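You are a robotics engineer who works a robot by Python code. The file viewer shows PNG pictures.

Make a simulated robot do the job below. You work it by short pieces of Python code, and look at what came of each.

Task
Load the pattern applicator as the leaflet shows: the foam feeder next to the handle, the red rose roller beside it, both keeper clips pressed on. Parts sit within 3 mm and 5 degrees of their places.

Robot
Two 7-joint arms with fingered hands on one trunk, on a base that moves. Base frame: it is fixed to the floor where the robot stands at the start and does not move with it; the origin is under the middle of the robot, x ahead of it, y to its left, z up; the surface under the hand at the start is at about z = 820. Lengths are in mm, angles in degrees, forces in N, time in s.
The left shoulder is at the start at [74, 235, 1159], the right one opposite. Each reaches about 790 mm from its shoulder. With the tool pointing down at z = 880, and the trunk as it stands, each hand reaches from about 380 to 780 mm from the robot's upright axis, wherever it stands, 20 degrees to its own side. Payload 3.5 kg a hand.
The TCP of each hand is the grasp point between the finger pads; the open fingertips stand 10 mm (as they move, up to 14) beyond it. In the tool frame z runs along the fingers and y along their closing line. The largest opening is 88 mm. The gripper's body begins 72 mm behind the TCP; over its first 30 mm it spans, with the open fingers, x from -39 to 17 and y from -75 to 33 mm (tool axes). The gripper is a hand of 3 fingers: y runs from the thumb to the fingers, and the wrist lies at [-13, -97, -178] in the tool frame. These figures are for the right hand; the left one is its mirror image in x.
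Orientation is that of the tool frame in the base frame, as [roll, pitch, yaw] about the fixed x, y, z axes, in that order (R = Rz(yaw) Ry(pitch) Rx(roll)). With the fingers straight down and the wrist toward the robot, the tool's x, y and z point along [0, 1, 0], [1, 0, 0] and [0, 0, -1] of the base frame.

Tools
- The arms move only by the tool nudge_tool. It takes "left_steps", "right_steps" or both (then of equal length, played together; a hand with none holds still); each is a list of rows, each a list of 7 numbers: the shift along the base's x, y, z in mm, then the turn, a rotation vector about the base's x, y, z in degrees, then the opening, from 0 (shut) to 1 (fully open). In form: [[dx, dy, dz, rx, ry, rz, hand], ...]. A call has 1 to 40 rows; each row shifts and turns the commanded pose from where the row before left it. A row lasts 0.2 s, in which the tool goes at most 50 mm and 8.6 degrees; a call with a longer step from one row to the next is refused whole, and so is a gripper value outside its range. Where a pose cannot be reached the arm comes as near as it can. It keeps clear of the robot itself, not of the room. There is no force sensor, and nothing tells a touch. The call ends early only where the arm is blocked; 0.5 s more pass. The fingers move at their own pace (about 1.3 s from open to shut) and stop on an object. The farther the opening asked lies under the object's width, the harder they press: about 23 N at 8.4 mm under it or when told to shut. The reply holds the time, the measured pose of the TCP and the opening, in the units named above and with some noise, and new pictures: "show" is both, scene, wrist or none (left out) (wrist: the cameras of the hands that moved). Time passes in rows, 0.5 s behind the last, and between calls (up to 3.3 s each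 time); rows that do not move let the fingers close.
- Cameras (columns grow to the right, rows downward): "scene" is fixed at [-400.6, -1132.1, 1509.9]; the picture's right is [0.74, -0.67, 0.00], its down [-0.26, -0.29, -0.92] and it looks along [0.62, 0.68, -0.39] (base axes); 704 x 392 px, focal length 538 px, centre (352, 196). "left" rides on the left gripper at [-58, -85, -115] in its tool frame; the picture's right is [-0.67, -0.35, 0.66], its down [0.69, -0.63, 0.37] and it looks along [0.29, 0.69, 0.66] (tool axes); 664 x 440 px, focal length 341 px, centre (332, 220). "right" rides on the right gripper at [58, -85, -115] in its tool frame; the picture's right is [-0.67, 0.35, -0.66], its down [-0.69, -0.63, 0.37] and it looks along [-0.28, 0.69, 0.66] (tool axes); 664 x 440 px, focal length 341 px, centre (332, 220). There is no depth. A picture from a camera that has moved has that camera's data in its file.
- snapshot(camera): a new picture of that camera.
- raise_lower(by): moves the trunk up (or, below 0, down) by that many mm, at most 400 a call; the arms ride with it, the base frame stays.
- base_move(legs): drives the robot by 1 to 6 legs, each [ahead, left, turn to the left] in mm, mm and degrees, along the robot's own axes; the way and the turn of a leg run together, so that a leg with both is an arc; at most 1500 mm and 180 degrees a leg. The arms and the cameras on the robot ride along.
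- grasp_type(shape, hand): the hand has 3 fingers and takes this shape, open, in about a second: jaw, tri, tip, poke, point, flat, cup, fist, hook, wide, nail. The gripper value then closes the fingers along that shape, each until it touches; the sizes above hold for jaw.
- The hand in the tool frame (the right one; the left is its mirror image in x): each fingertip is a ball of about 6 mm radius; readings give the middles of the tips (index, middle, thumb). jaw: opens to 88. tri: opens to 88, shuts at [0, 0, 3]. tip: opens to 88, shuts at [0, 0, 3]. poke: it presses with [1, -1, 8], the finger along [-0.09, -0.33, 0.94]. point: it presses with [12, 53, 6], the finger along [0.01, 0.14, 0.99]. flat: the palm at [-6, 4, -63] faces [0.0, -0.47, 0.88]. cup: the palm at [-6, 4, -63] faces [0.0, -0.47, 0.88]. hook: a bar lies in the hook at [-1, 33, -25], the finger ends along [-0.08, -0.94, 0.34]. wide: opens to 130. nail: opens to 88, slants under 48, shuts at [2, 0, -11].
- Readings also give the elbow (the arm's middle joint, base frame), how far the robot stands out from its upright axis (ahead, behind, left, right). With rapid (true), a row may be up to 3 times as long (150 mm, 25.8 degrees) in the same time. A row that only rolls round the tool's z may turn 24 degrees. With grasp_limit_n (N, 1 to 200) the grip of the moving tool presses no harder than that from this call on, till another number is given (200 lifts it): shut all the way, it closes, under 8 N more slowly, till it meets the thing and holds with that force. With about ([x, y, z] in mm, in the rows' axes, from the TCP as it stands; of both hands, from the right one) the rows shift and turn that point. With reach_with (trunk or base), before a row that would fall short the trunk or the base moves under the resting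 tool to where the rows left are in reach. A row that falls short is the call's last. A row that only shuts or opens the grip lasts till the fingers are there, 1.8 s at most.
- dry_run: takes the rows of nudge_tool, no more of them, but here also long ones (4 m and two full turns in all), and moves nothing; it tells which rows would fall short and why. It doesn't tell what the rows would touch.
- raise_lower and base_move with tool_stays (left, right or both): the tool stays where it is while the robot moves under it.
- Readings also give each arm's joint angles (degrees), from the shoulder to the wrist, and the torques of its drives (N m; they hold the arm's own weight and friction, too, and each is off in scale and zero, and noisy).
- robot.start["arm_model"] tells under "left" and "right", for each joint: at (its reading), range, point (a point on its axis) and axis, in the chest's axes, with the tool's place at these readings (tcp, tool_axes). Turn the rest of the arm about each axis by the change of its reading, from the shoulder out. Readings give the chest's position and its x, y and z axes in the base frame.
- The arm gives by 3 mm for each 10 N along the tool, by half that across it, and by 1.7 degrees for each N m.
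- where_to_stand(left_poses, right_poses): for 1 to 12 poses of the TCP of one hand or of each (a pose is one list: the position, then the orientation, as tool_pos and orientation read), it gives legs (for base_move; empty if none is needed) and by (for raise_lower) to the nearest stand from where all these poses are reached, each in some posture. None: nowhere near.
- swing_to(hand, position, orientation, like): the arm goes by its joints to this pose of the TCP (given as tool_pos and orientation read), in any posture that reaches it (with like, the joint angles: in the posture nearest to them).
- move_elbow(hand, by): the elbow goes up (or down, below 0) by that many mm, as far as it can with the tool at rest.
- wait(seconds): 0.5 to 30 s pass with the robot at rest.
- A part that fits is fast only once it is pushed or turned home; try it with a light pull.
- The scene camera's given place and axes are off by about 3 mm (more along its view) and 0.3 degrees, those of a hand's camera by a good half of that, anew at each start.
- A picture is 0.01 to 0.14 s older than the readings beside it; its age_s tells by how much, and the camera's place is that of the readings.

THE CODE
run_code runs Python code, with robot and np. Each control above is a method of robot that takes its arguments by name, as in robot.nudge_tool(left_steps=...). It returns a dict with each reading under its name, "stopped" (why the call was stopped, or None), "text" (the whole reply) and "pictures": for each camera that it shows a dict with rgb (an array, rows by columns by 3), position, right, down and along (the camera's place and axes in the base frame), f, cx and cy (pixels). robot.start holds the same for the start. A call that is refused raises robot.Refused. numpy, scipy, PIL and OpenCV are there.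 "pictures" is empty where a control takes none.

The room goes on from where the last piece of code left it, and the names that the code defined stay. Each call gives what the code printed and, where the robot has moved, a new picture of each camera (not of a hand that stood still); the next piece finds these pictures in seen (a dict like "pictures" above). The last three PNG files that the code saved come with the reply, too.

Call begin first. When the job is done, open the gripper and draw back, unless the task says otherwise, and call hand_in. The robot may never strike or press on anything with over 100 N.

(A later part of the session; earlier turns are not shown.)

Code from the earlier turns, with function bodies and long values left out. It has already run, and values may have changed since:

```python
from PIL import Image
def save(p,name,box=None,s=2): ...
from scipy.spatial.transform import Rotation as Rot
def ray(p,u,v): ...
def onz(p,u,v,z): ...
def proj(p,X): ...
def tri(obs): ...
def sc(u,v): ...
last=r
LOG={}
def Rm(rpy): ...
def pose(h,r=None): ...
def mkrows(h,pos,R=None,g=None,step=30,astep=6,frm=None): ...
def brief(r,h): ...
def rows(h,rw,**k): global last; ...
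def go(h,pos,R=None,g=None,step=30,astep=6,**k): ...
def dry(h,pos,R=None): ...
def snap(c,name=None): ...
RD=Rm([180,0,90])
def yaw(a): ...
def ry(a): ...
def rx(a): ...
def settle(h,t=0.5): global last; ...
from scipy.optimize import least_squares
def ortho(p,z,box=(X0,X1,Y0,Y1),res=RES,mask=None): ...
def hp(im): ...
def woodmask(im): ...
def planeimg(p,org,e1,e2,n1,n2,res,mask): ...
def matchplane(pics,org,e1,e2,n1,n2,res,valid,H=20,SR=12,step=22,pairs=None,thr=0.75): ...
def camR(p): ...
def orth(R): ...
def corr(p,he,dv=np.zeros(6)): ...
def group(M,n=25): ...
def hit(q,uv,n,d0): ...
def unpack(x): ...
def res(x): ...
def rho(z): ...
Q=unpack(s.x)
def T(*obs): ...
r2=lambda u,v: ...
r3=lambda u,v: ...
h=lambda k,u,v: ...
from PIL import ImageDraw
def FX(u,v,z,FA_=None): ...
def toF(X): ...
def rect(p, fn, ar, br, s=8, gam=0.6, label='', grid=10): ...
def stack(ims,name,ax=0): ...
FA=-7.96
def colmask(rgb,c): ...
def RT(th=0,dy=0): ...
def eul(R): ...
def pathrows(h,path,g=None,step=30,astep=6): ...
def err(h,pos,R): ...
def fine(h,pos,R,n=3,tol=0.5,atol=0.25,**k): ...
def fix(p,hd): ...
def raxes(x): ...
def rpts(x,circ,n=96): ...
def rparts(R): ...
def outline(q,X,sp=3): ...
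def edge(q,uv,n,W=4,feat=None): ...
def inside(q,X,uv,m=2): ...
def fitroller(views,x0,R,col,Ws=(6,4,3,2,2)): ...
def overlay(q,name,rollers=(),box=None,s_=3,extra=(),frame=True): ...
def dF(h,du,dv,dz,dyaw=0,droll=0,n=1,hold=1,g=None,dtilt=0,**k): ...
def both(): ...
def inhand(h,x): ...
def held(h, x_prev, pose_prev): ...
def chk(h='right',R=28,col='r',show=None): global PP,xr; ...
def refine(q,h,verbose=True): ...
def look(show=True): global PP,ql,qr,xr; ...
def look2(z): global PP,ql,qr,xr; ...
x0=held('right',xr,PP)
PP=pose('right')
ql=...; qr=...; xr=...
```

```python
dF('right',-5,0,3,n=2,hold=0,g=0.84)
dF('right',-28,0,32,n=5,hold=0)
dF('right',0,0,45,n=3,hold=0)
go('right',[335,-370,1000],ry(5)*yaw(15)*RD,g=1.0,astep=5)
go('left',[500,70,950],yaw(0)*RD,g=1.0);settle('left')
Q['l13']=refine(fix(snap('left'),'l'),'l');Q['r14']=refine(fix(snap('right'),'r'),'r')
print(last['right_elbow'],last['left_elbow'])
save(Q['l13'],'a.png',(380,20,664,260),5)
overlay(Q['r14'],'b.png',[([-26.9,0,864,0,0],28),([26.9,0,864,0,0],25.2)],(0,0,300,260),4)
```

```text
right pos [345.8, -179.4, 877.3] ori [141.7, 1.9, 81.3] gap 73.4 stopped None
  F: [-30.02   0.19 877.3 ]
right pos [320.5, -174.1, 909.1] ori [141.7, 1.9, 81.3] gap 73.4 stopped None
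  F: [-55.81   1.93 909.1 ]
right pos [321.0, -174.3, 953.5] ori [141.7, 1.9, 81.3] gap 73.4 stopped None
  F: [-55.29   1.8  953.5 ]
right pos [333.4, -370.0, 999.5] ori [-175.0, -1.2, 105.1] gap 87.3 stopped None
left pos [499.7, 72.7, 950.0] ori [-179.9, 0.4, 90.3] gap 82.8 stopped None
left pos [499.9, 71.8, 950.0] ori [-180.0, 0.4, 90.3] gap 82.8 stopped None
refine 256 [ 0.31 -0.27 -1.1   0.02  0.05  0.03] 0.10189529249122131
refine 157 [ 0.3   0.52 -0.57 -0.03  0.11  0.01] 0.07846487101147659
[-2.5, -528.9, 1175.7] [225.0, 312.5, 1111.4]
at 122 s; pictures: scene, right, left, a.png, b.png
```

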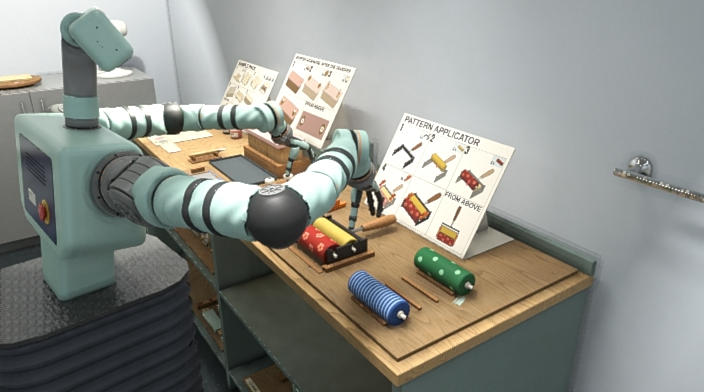

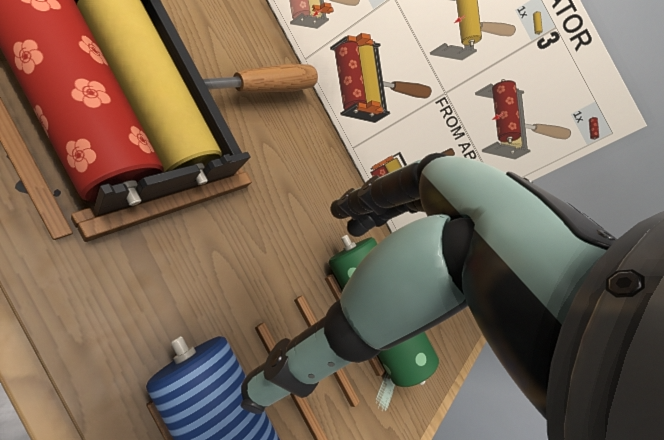

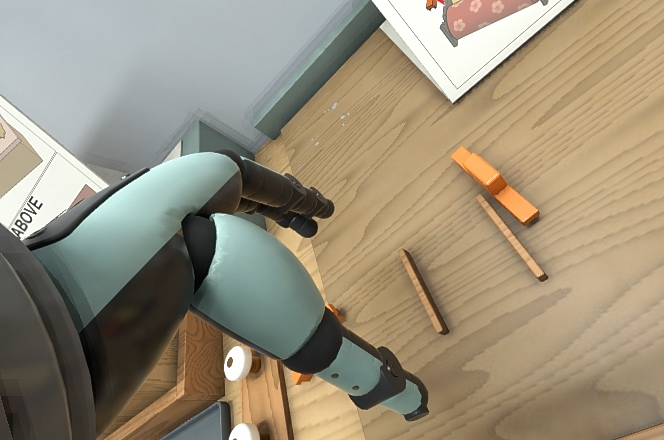

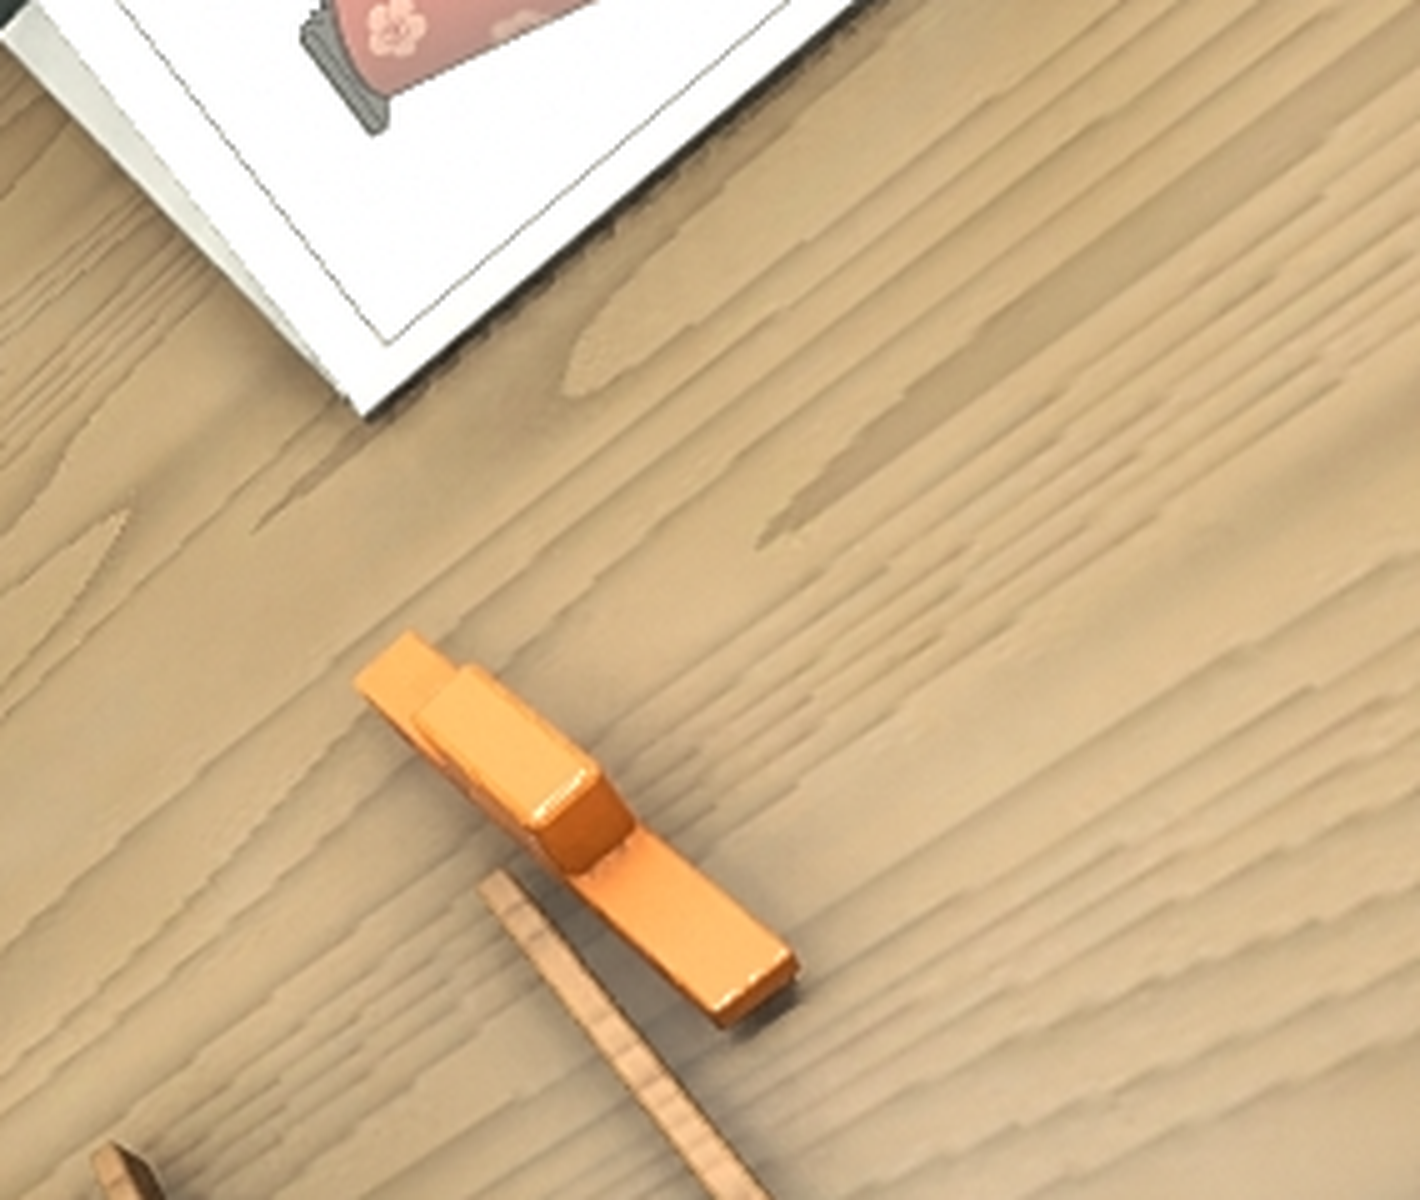

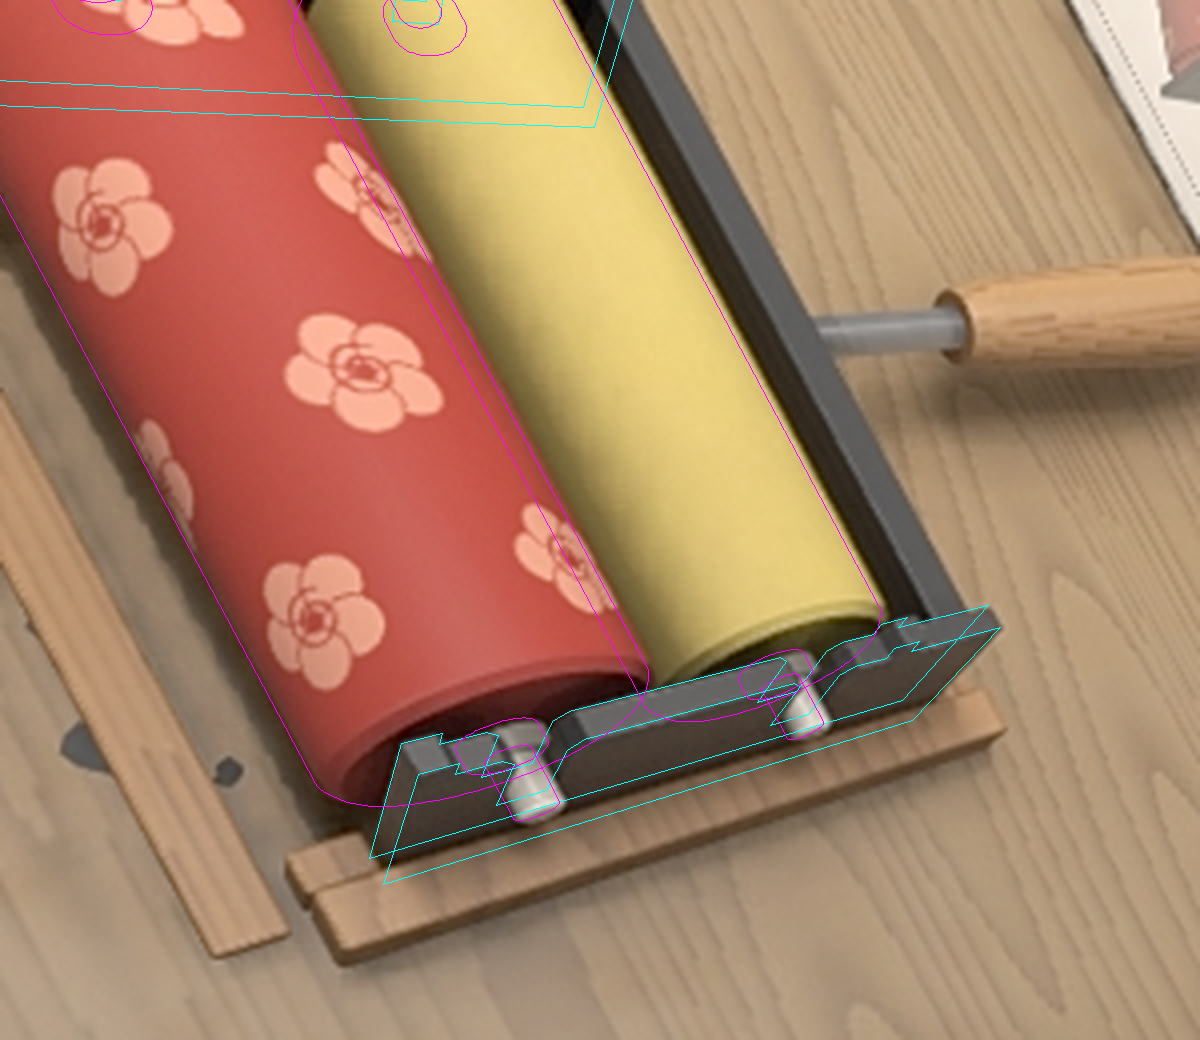

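```python
def crop(k,X,w=45,s_=7):
    u,v=proj(Q[k],X);u,v=int(u),int(v)
    im=Image.fromarray(Q[k]['rgb']).crop((u-w,v-w,u+w,v+w)).resize((2*w*s_,2*w*s_),Image.BICUBIC);d=ImageDraw.Draw(im);d.text((2,2),k,fill=(255,0,0));return np.array(im)
c1=np.array([555,-9,845.])
stack([rect(Q[k],lambda a,b:np.stack([a,b,0*a+846],-1),(500,610),(12,-28),s=8,gam=1,label=k) for k in ['l13','l2','r4','r5']],'a.png')
stack([rect(Q[k],lambda a,b:np.stack([a,b,0*a+865],-1),(500,610),(12,-28),s=8,gam=1,label=k) for k in ['l13','l2','r4','r5']],'b.png')
stack([crop('r4',c1),crop('r5',c1)],'c.png',1)
```

```text
at 122 s; pictures: a.png, b.png, c.png
```

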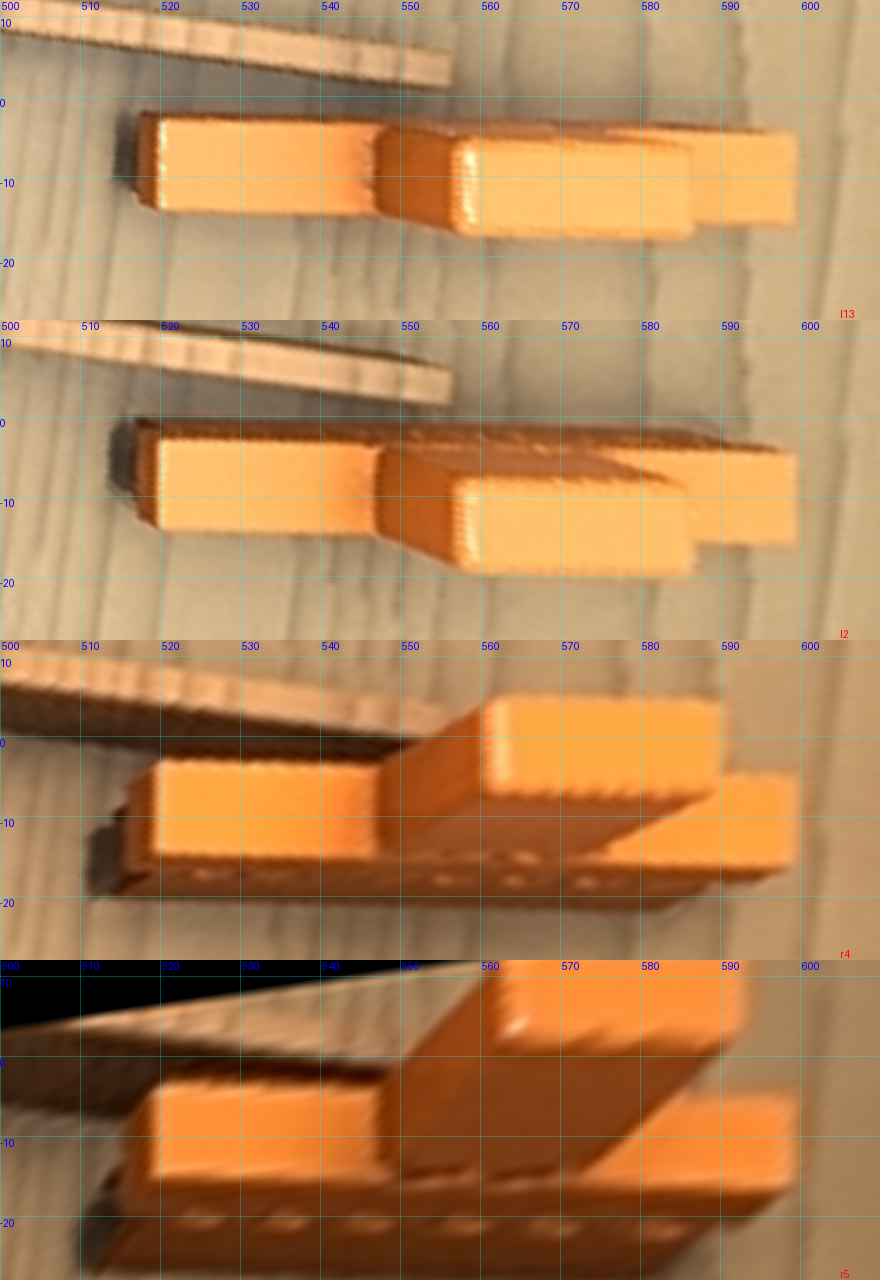

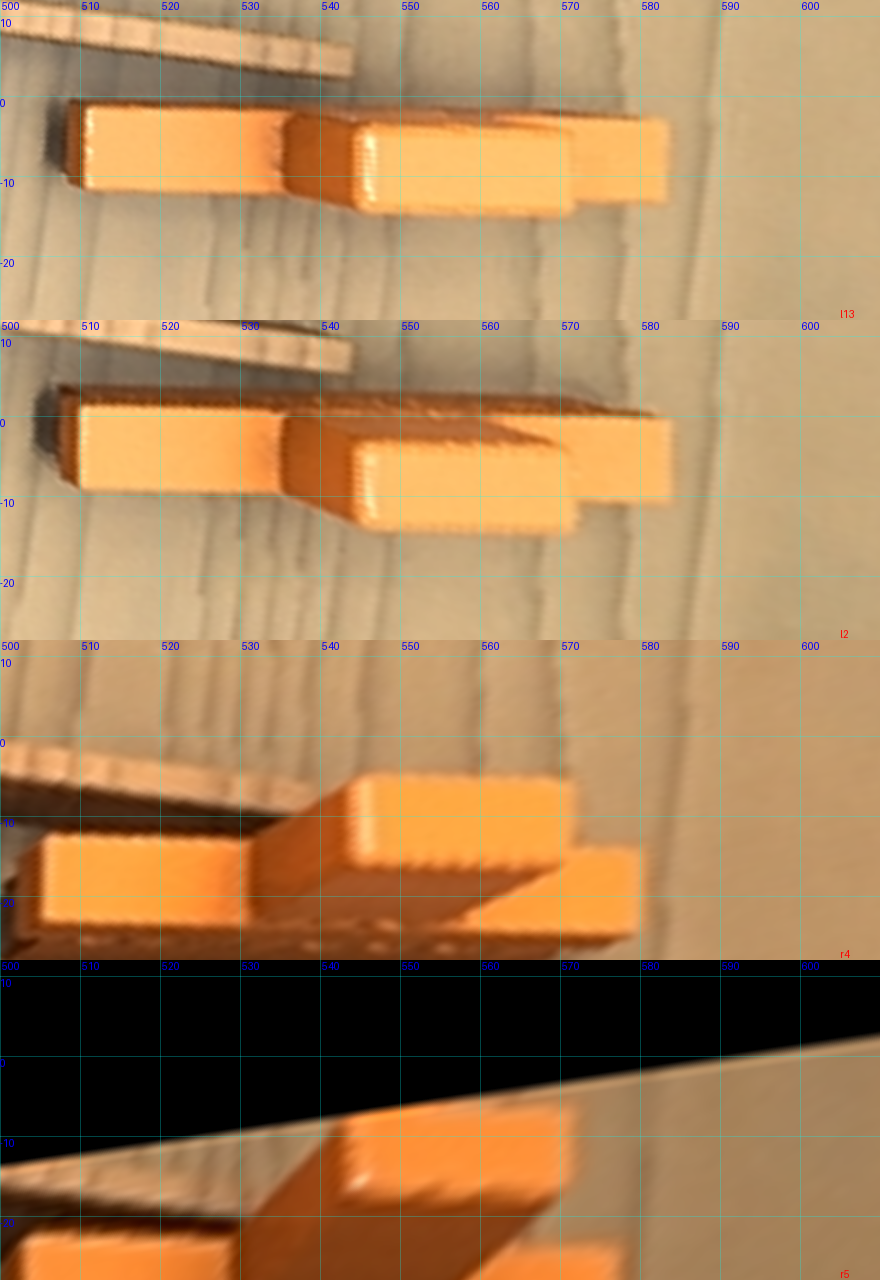

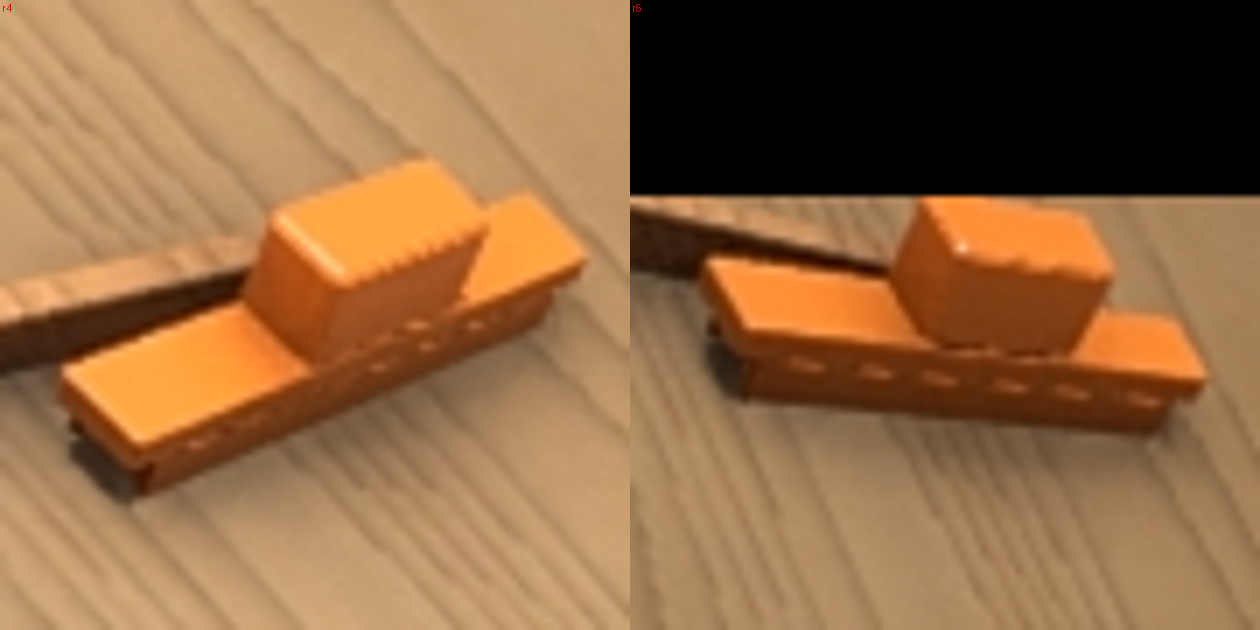

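```python
Xa=T(h('l3',1007,401),h('l4',951,309),h('l2',751,525));Xb=T(h('l3',913,561),h('l4',820,431))
Xc=T(h('l3',1035,411),h('l4',967,327),h('l2',768,537));Xd=T(h('l3',933,575),h('l4',830,448))
stack([rect(Q[k],lambda a,b:np.stack([b,a,0*a+844],-1),(235,125),(585,515),s=8,gam=1,label=k) for k in ['l3','l4']],'a.png')
c2=np.array([548,180,845.]);stack([crop('l3',c2,55,6),crop('l4',c2,55,6)],'c.png',1)
P6=lambda p,R:[float(t) for t in list(p)+eul(R)]
for nm,kw in dict(
 R_pick1=dict(right_poses=[P6([559,-9,858],yaw(88.6)*RD)]),
 R_place=dict(right_poses=[P6(FX(0,-83,899),RT(0,90))]),
 R_both=dict(right_poses=[P6([559,-9,858],yaw(88.6)*RD),P6(FX(0,-83,899),RT(0,90))]),
 L_pick1=dict(left_poses=[P6([559,-9,858],yaw(-91.4)*RD)]),
 L_placeR=dict(left_poses=[P6(FX(0,-83,899),RT(0,-90))]),
 L_placeL=dict(left_poses=[P6(FX(0,83,899),RT(0,-90))]),
 L_pick2=dict(left_poses=[P6([548,180,858],yaw(20)*RD)])).items():
    print(nm,robot.where_to_stand(**kw)['text'].replace('\n',' '))
```

```text
[573.7 149.7 845.6] 0.4
[551.3 224.3 833.4] 0.6
[563.4 146.2 844.2] 1.7
[541.5 221.7 833.2] 0.0
R_pick1 legs: [[150.0, 0.0, 0.0]] by: -100.0
R_place legs: [] by: 0.0
R_both legs: [[150.0, 0.0, 0.0]] by: -100.0
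L_pick1 legs: [[150.0, 0.0, 0.0]] by: -100.0
L_placeR legs: [[75.0, -150.0, 0.0]] by: 0.0
L_placeL legs: [[75.0, -75.0, 0.0]] by: 0.0
L_pick2 legs: [[75.0, 0.0, 0.0]] by: 0.0
at 122 s; pictures: scene, a.png, c.png
```

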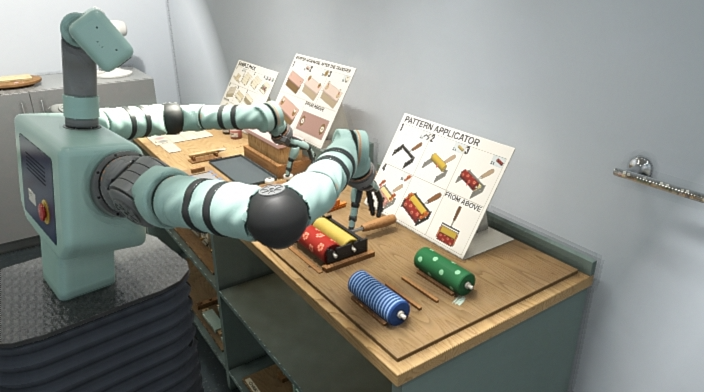

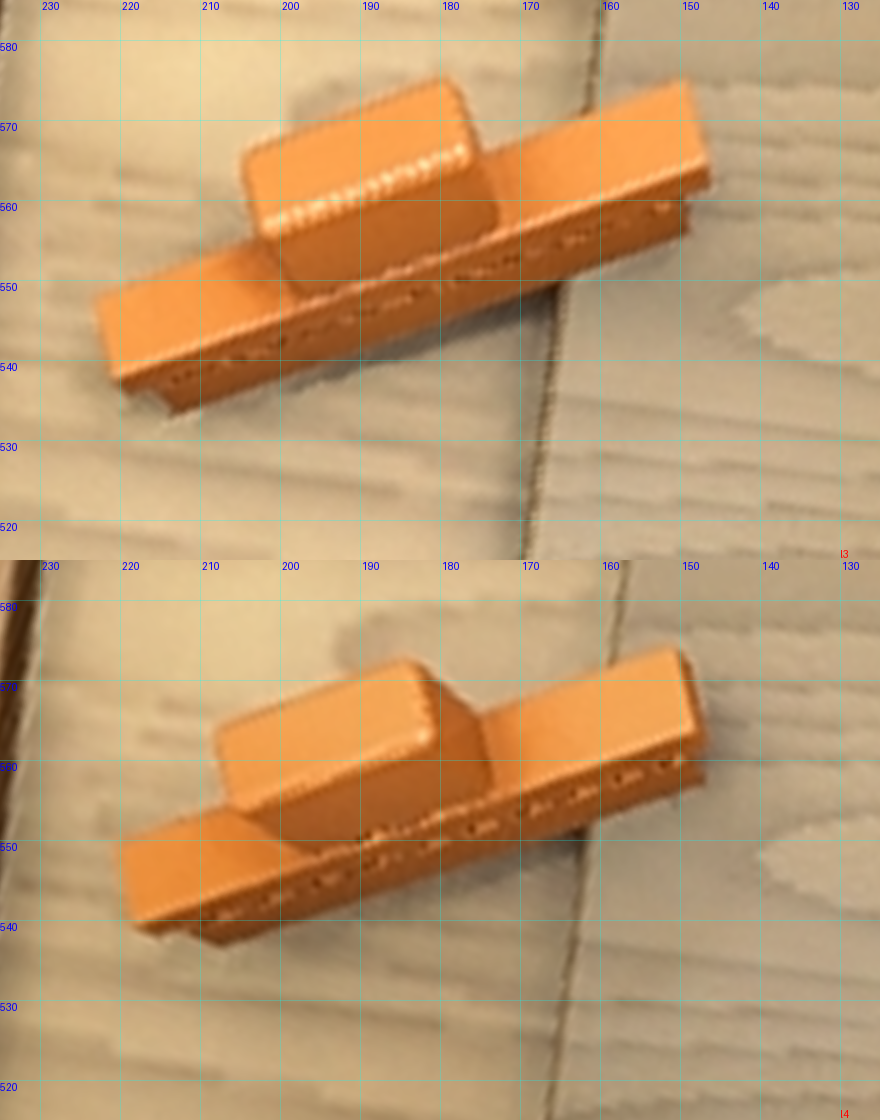

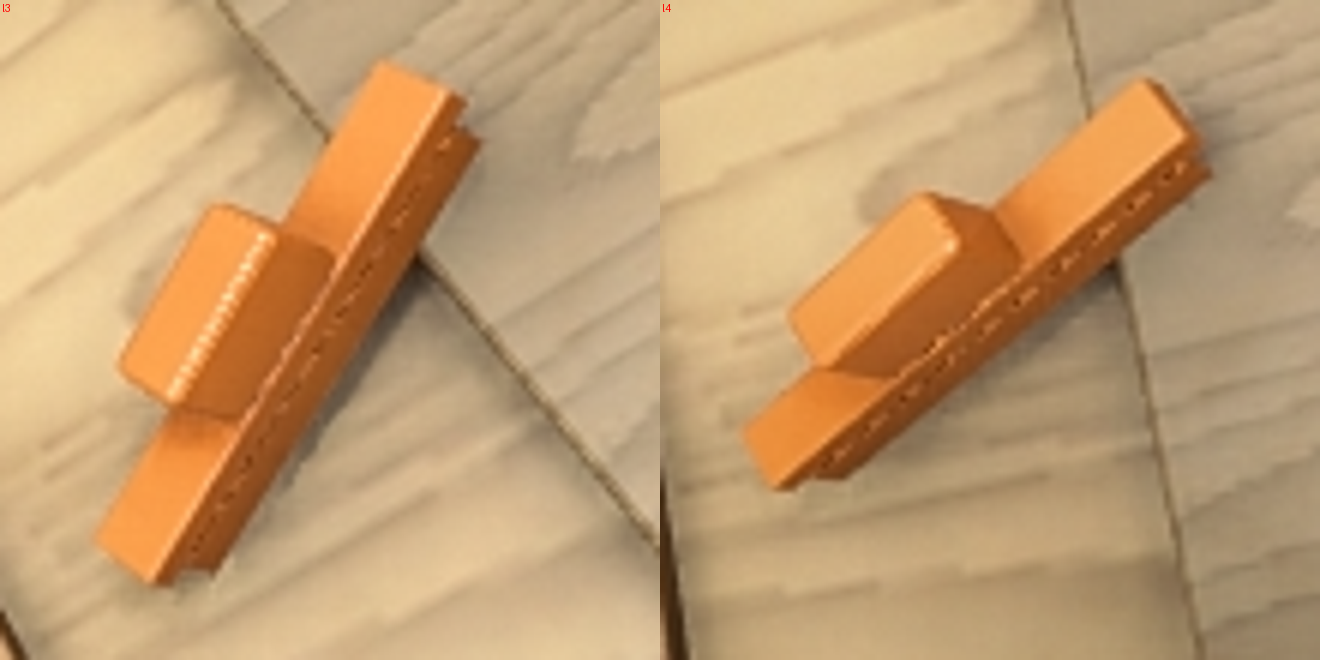

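```python
go('left',[340,230,1040],RD)
go('right',[320,-300,1010],yaw(30)*RD)
last=robot.base_move(legs=[[130,0,0]]);print(last['text'])
RP1=yaw(88.6)*RD
print(robot.dry_run(right_steps=pathrows('right',[([540,-20,960],RP1),([559,-9,857],RP1)]))['text'])
```

```text
left pos [340.7, 230.7, 1039.0] ori [179.9, 0.1, 89.7] gap 82.8 stopped None
right pos [319.7, -300.8, 1010.2] ori [179.8, -0.1, 120.1] gap 87.3 stopped None
t: 128.1
left_tool_pos: [470.3, 230.4, 1038.7]
left_orientation: [180.0, 0.1, 89.7]
left_finger_gap: 82.8
left_shape: jaw
left_fingertips: [[-4.9, 50.5, 1.7], [10.7, 50.2, 3.2], [-0.2, -50.2, 1.1]]
left_joint angles: [75.7, 81.0, -51.1, 127.3, 96.2, -95.2, 95.2]
left_joint torques: [9.33, 4.74, 4.84, -1.39, -0.38, -0.01, 0.03]
left_elbow: [223.5, 491.3, 1187.3]
right_tool_pos: [450.5, -301.8, 1010.1]
right_orientation: [179.8, -0.1, 120.1]
right_finger_gap: 87.3
right_shape: jaw
right_fingertips: [[6.6, 49.2, 1.6], [-9.2, 50.0, 3.0], [0.1, -49.8, 1.0]]
right_joint angles: [38.2, 90.5, -20.2, 121.0, 106.9, -69.5, 33.0]
right_joint torques: [6.53, 9.44, 6.37, -0.03, -0.12, 0.32, 0.13]
right_elbow: [140.3, -528.4, 1160.4]
trunk travel left (down, up): [-222.0, 233.0]
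robot x, y, heading: [-9.1, -0.5, -0.1]
stands out: [544.0, 230.0, 552.0, 596.0]
chest position: [6.9, -0.2, 1145.2]
chest axes: [[0.9892, -0.0022, -0.1466], [0.0022, 1.0, 0.0003], [0.1466, -0.0006, 0.9892]]
every row is in reach
right fingertips at the last pose, as now bent (base frame): [[554.0, 41.0, 855.0], [569.0, 41.0, 854.0], [558.0, -58.0, 856.0]]
at 128 s; pictures: scene, right, left
```

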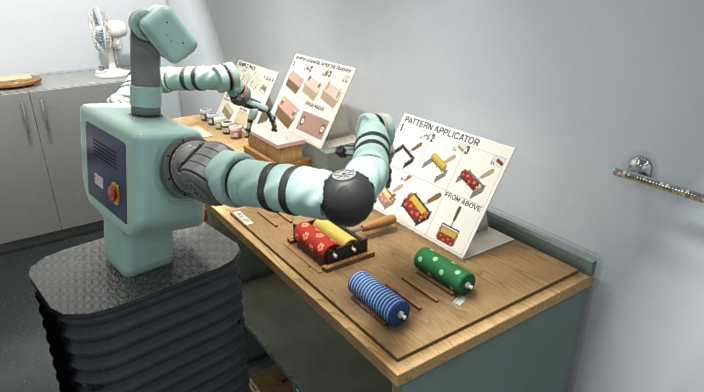

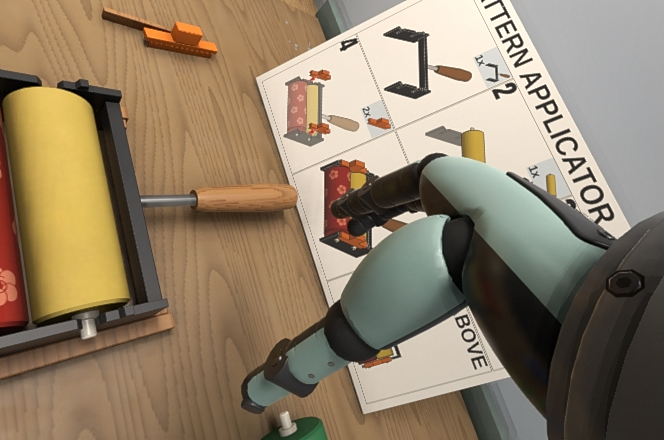

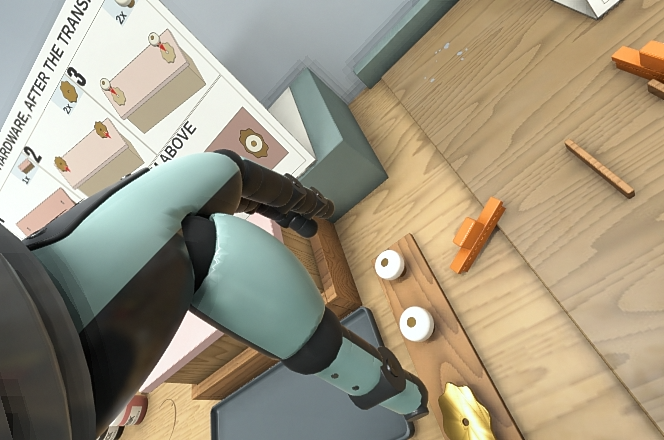

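```python
Q['l14']=refine(fix(seen['left'],'l'),'l')
go('right',[500,-150,990],yaw(65)*RD,g=0.4)
go('right',[557.5,-9.3,920],RP1,step=20);settle('right')
print(last['right_fingertips'],last['right_elbow'])
Q['r15']=refine(fix(snap('right'),'r'),'r')
CD=dict(L=40.,W=5.8,tb=5.,tl=13.3,tw=5.8,th=16.8,sl=36.,sh=13.8,sw=5.8)
def box(x0,x1,y0,y1,z0,z1): return np.array([[x,y,z] for x in(x0,x1) for y in(y0,y1) for z in(z0,z1)],float)
def cparts(D=None):
    D=D or CD
    return [box(-D['L'],D['L'],-D['W'],D['W'],-D['tb'],0),box(-D['tl'],D['tl'],-D['tw'],D['tw'],0,D['th']),box(-D['sl'],D['sl'],D['sw']-2.4,D['sw'],-D['sh'],-D['tb']),box(-D['sl'],D['sl'],-D['sw'],-D['sw']+2.4,-D['sh'],-D['tb'])]
def cR(x): return yaw(FA+x[3])*ry(x[4])*rx(x[5])
def cX(x,B): return FX(*x[:3])+cR(x).apply(B)
def orange(rgb):
    f=rgb.astype(np.float32)+4;return np.clip((f[...,0]-f[...,2])/(f[...,0]+f[...,2]),0,1)*255
def fitclip(views,x0,Ws=(6,4,3,2,2),dims=(),prior=None,quiet=False):
    x=np.array(x0,float);D=dict(CD)
    for W in Ws:
        obs=[];B=cparts(D)
        for q in views:
            og=orange(q['rgb']);f_=q['rgb'].astype(np.float32)+4;om=((f_[...,2]/f_[...,0]<0.47)&(f_[...,1]/f_[...,0]<0.80)&(f_[...,0]>50))
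            feat=np.concatenate([q['rgb'].astype(np.float32)*0.5,og[...,None]],2)
            for ip,b in enumerate(B):
                X=cX(x,b);o=outline(q,X,2);i,j,t=o[:,0].astype(int),o[:,1].astype(int),o[:,2:3]
                uv=proj(q,X[i]*(1-t)+X[j]*t);tg,ok=edge(q,uv,o[:,3:],W,feat)
                for k_,b2 in enumerate(B):
                    if k_!=ip: ok&=~inside(q,cX(x,b2),uv+o[:,3:]*1.5,0.3)
                lim=[og.shape[1]-1,og.shape[0]-1]
                a_=np.clip((tg-o[:,3:]*1.8).astype(int),0,lim);b_=np.clip((tg+o[:,3:]*2).astype(int),0,lim)
                ok&=om[a_[:,1],a_[:,0]]&(og[a_[:,1],a_[:,0]]>og[b_[:,1],b_[:,0]]+10)
                obs.append((q,ip,i[ok],j[ok],t[ok],o[ok,3:],tg[ok]))
        def f(y):
            D2=dict(D);D2.update(zip(dims,y[6:]));B=cparts(D2);out=[]
            for q,ip,i,j,t,n,tg in obs:
                if len(i)==0: continue
                X=cX(y,B[ip]);out.append(((proj(q,X[i]*(1-t)+X[j]*t)-tg)*n).sum(1))
            out.append((y[:6]-np.array(x0))*(0.02 if prior is None else np.array(prior)))
            return np.concatenate(out)
        so=least_squares(f,np.r_[x,[D[d] for d in dims]],loss='cauchy',f_scale=0.5);x=so.x[:6];D.update(zip(dims,so.x[6:]))
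    if not quiet: print('clip u,v,z,yaw,pitch,roll',x,'med',np.median(abs(so.fun)).round(2),'n',len(so.fun),'base',FX(*x[:3]))
    if dims: print({d:round(D[d],2) for d in dims});return x,D
    return x
EDG=[0,1,3,2,0,4,5,1,5,7,3,7,6,2,6,4]
def cshow(q,x,w=70,s_=5,frame=False):
    u,v=proj(q,FX(*x[:3]));u,v=int(u),int(v)
    overlay(q,'t.tmp.bmp',box=(u-w,v-w,u+w,v+w),s_=s_,extra=[cX(x,b)[EDG] for b in cparts()],frame=frame)
    return np.array(Image.open('t.tmp.bmp'))
xc0=np.r_[toF([559,-9.3,845.8]),-1.4-FA,0,0]
xc1,D_=fitclip([Q[k] for k in ['l13','l2','r4','r5','r3','r10','l5','l6','r15']],xc0,Ws=(2,2,2),dims=('L','W','tb','tl','tw','th','sl','sw'),prior=[0,0,5,0,0,0])
stack([cshow(Q['r15'],xc1),cshow(Q['r4'],xc1)],'a.png',1)
```

```text
refine 189 [ 2.06 -0.78 -1.22  0.01  0.02  0.02] 0.08144688125621258
right pos [500.2, -149.0, 988.9] ori [-179.8, -0.3, 155.1] gap 35.2 stopped None
right pos [556.4, -9.9, 920.0] ori [179.8, 0.4, 178.3] gap 35.2 stopped None
right pos [556.6, -9.8, 920.0] ori [179.8, 0.5, 178.3] gap 35.2 stopped None
[[5.0, 23.5, 4.2], [-9.2, 23.6, 2.8], [-0.3, -25.2, 1.5]] [343.1, -292.4, 1055.3]
refine 118 [-1.71  0.31 -0.2  -0.04  0.05  0.06] 0.07799721316774821
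clip u,v,z,yaw,pitch,roll [158.49 197.97 845.8    6.59  -0.18   0.53] med 0.2 n 853 base [559.88  -9.63 845.8 ]
{'L': np.float64(39.63), 'W': np.float64(5.82), 'tb': np.float64(7.72), 'tl': np.float64(12.94), 'tw': np.float64(5.3), 'th': np.float64(17.89), 'sl': np.float64(35.64), 'sw': np.float64(5.67)}
at 133 s; pictures: scene, right, a.png
```

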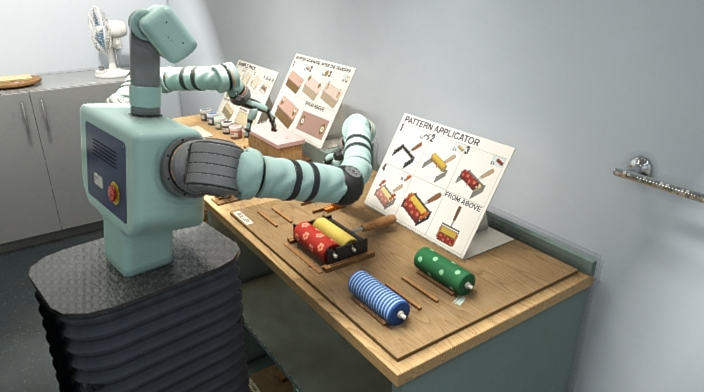

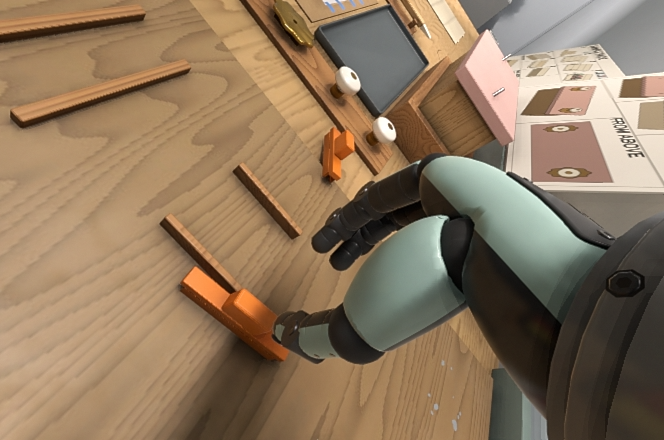

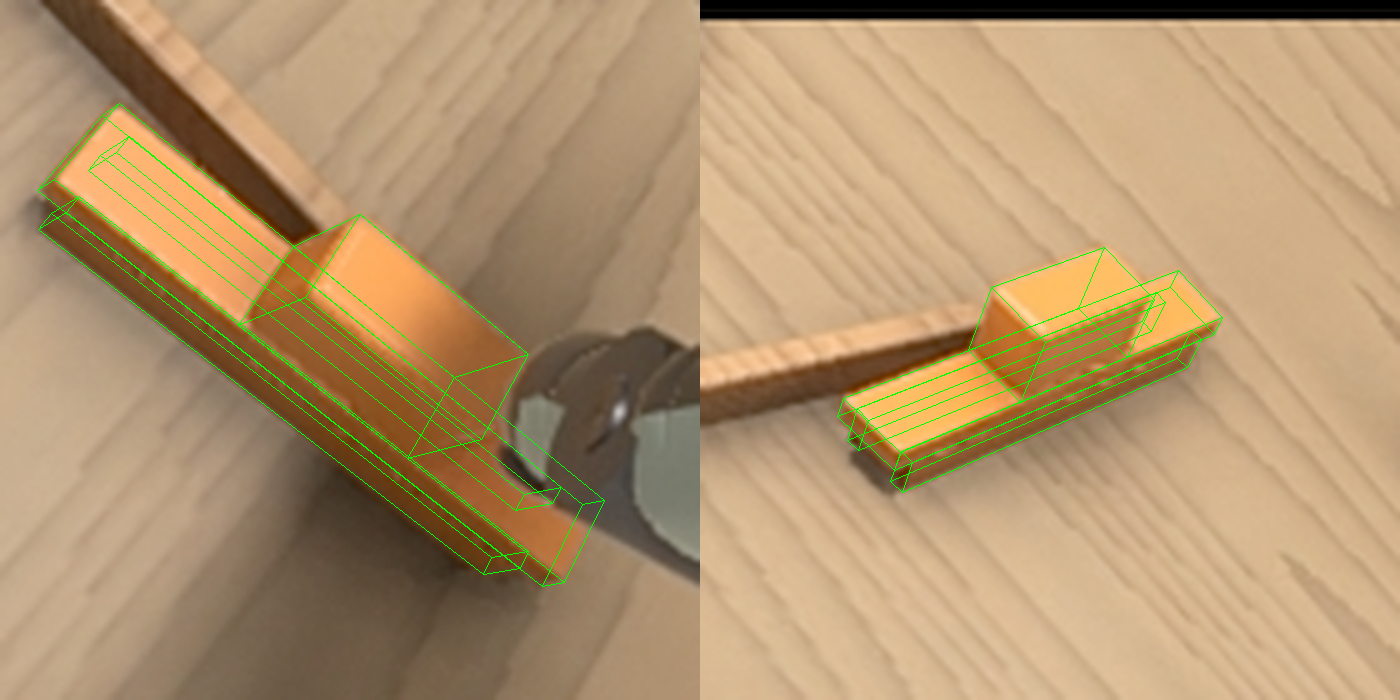

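```python
CD.update(L=39.7,tl=13.0,tw=5.5,th=17.5,sl=35.7,sw=5.75)
def toolpose(q,h):
    # true tool pose from a refined picture
    return q['position']-camR(q)@CAMOFF[h][0], Rot.from_matrix(camR(q)@CAMOFF[h][1])
CAMOFF={}
for hd,k in(('right','r0'),('left','l0')):
    p_,R_=pose(hd,robot.start);q=fix(LOG[k],hd);CAMOFF[hd]=(camR(q).T@(q['position']-p_),camR(q).T@R_.as_matrix())
    print(hd,R_.inv().apply(q['position']-p_))
go('right',[559.7,-9.9,880],RP1,g=0.33,step=12)
q=refine(fix(snap('right'),'r'),'r');pt,Rt=toolpose(q,'right');print(pt,eul(Rt))
d=np.array([558,-9.6,858])-pt;rv=(RP1*Rt.inv()).as_rotvec(degrees=True)
rows('right',[list(map(float,list(d/4)+list(rv/4)+[0.33]))]*4+[[0,0,0,0,0,0,0.33]])
q=refine(fix(snap('right'),'r'),'r');pt,Rt=toolpose(q,'right');print(pt,eul(Rt),last['right_fingertips'])
x_=fitclip([q],xc1);stack([cshow(q,x_,110,5)],'a.png')
```

```text
right [  58.55  -87.78 -116.64]
left [ -56.01  -84.74 -114.53]
right pos [562.4, -9.9, 879.0] ori [180.0, -0.3, 178.7] gap 29.8 stopped None
refine 93 [ 0.17  1.87 -0.19  0.01  0.01 -0.03] 0.08965703452629725
[560.83  -9.12 880.41] [np.float64(-179.98905113210668), np.float64(-0.23034001304591709), np.float64(178.75310220995974)]
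right pos [557.9, -10.8, 858.6] ori [-180.0, 0.1, 178.8] gap 29.8 stopped None
refine 92 [-0.95  1.99 -0.73 -0.01  0.1   0.07] 0.09341030401141381
[558.02 -10.24 859.6 ] [np.float64(179.94169370118814), np.float64(0.39666713669810494), np.float64(178.70540833477128)] [[5.5, 20.3, 2.8], [-8.7, 21.0, 2.5], [-0.2, -21.3, 2.2]]
clip u,v,z,yaw,pitch,roll [158.51 199.72 842.87   7.64   1.47   0.37] med 0.15 n 99 base [560.15  -7.89 842.87]
at 136 s; pictures: scene, right, a.png
```

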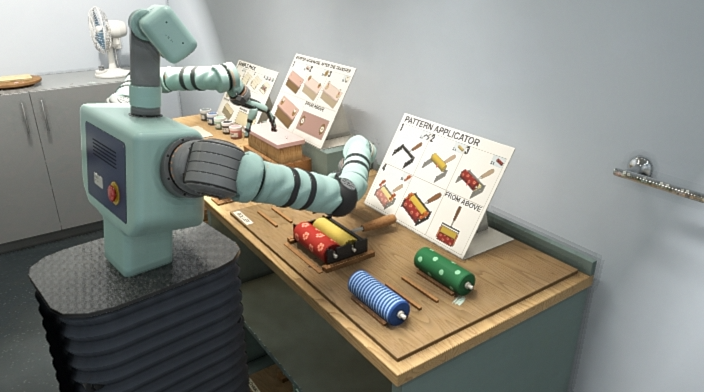

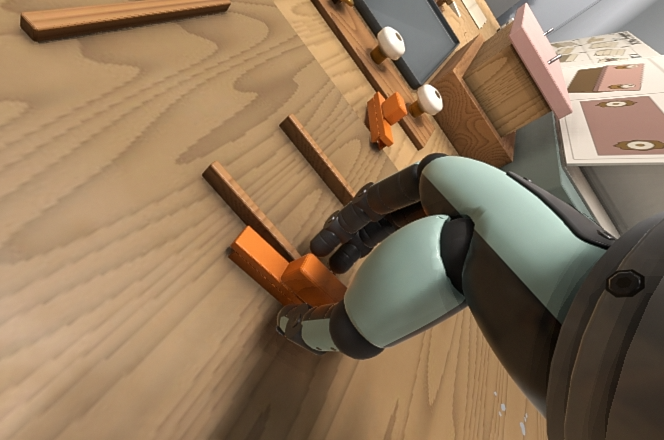

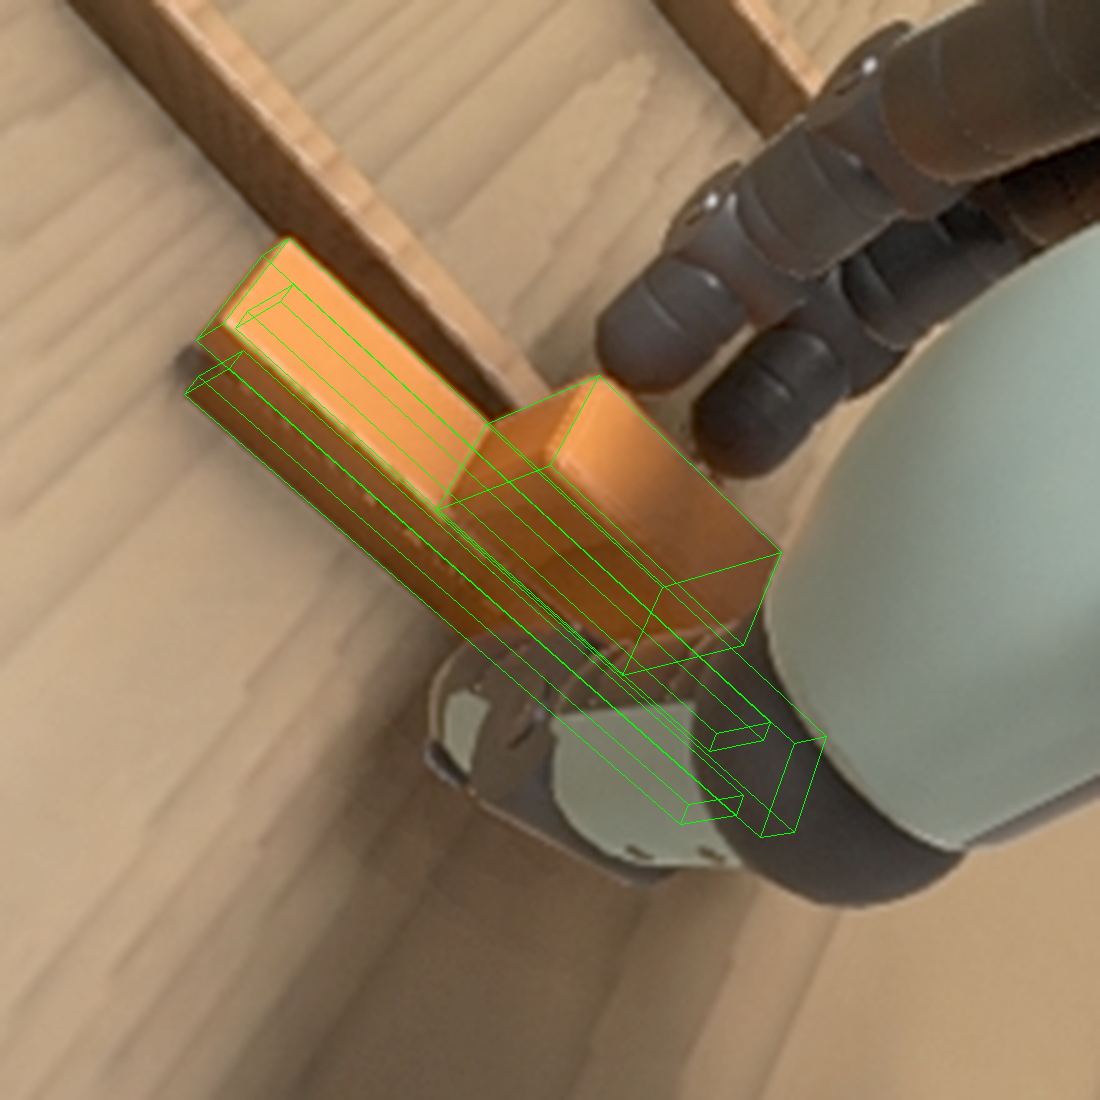

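```python
rows('right',[[0,0.2,-1.2,0,0,0,0.33],[0,0,0,0,0,0,0.2]])
rows('right',[[0,0,0,0,0,0,0.0],[0,0,0,0,0,0,0.0]],grasp_limit_n=15);print(last['right_fingertips'])
rows('right',[[0,0,4,0,0,0,0]]*2+[[0,0,8,0,0,0,0]]*2);print(last['right_fingertips'])
q=refine(fix(snap('right'),'r'),'r')
xc=fitclip([q],xc1+[0,0,24,0,0,0],Ws=(10,8,6,4,3,2,2));stack([cshow(q,xc,110,5)],'a.png')
```

```text
right pos [558.4, -8.9, 857.5] ori [-180.0, 0.1, 178.8] gap 18.1 stopped None
right pos [558.3, -8.9, 857.5] ori [-180.0, 0.1, 178.8] gap 8.9 stopped None
[[5.0, 7.0, 2.9], [-9.0, 9.0, 2.5], [0.0, -11.2, 2.3]]
right pos [558.7, -11.1, 882.3] ori [-180.0, 0.2, 178.8] gap 8.1 stopped None
[[5.0, 7.0, 2.9], [-9.0, 9.0, 2.5], [0.0, -11.2, 2.3]]
refine 84 [-0.07  0.75 -0.82  0.01  0.09 -0.04] 0.10451284704024033
clip u,v,z,yaw,pitch,roll [159.48 197.15 869.     6.06  -3.24  -2.17] med 0.17 n 167 base [560.75 -10.58 869.  ]
at 140 s; pictures: scene, right, a.png
```

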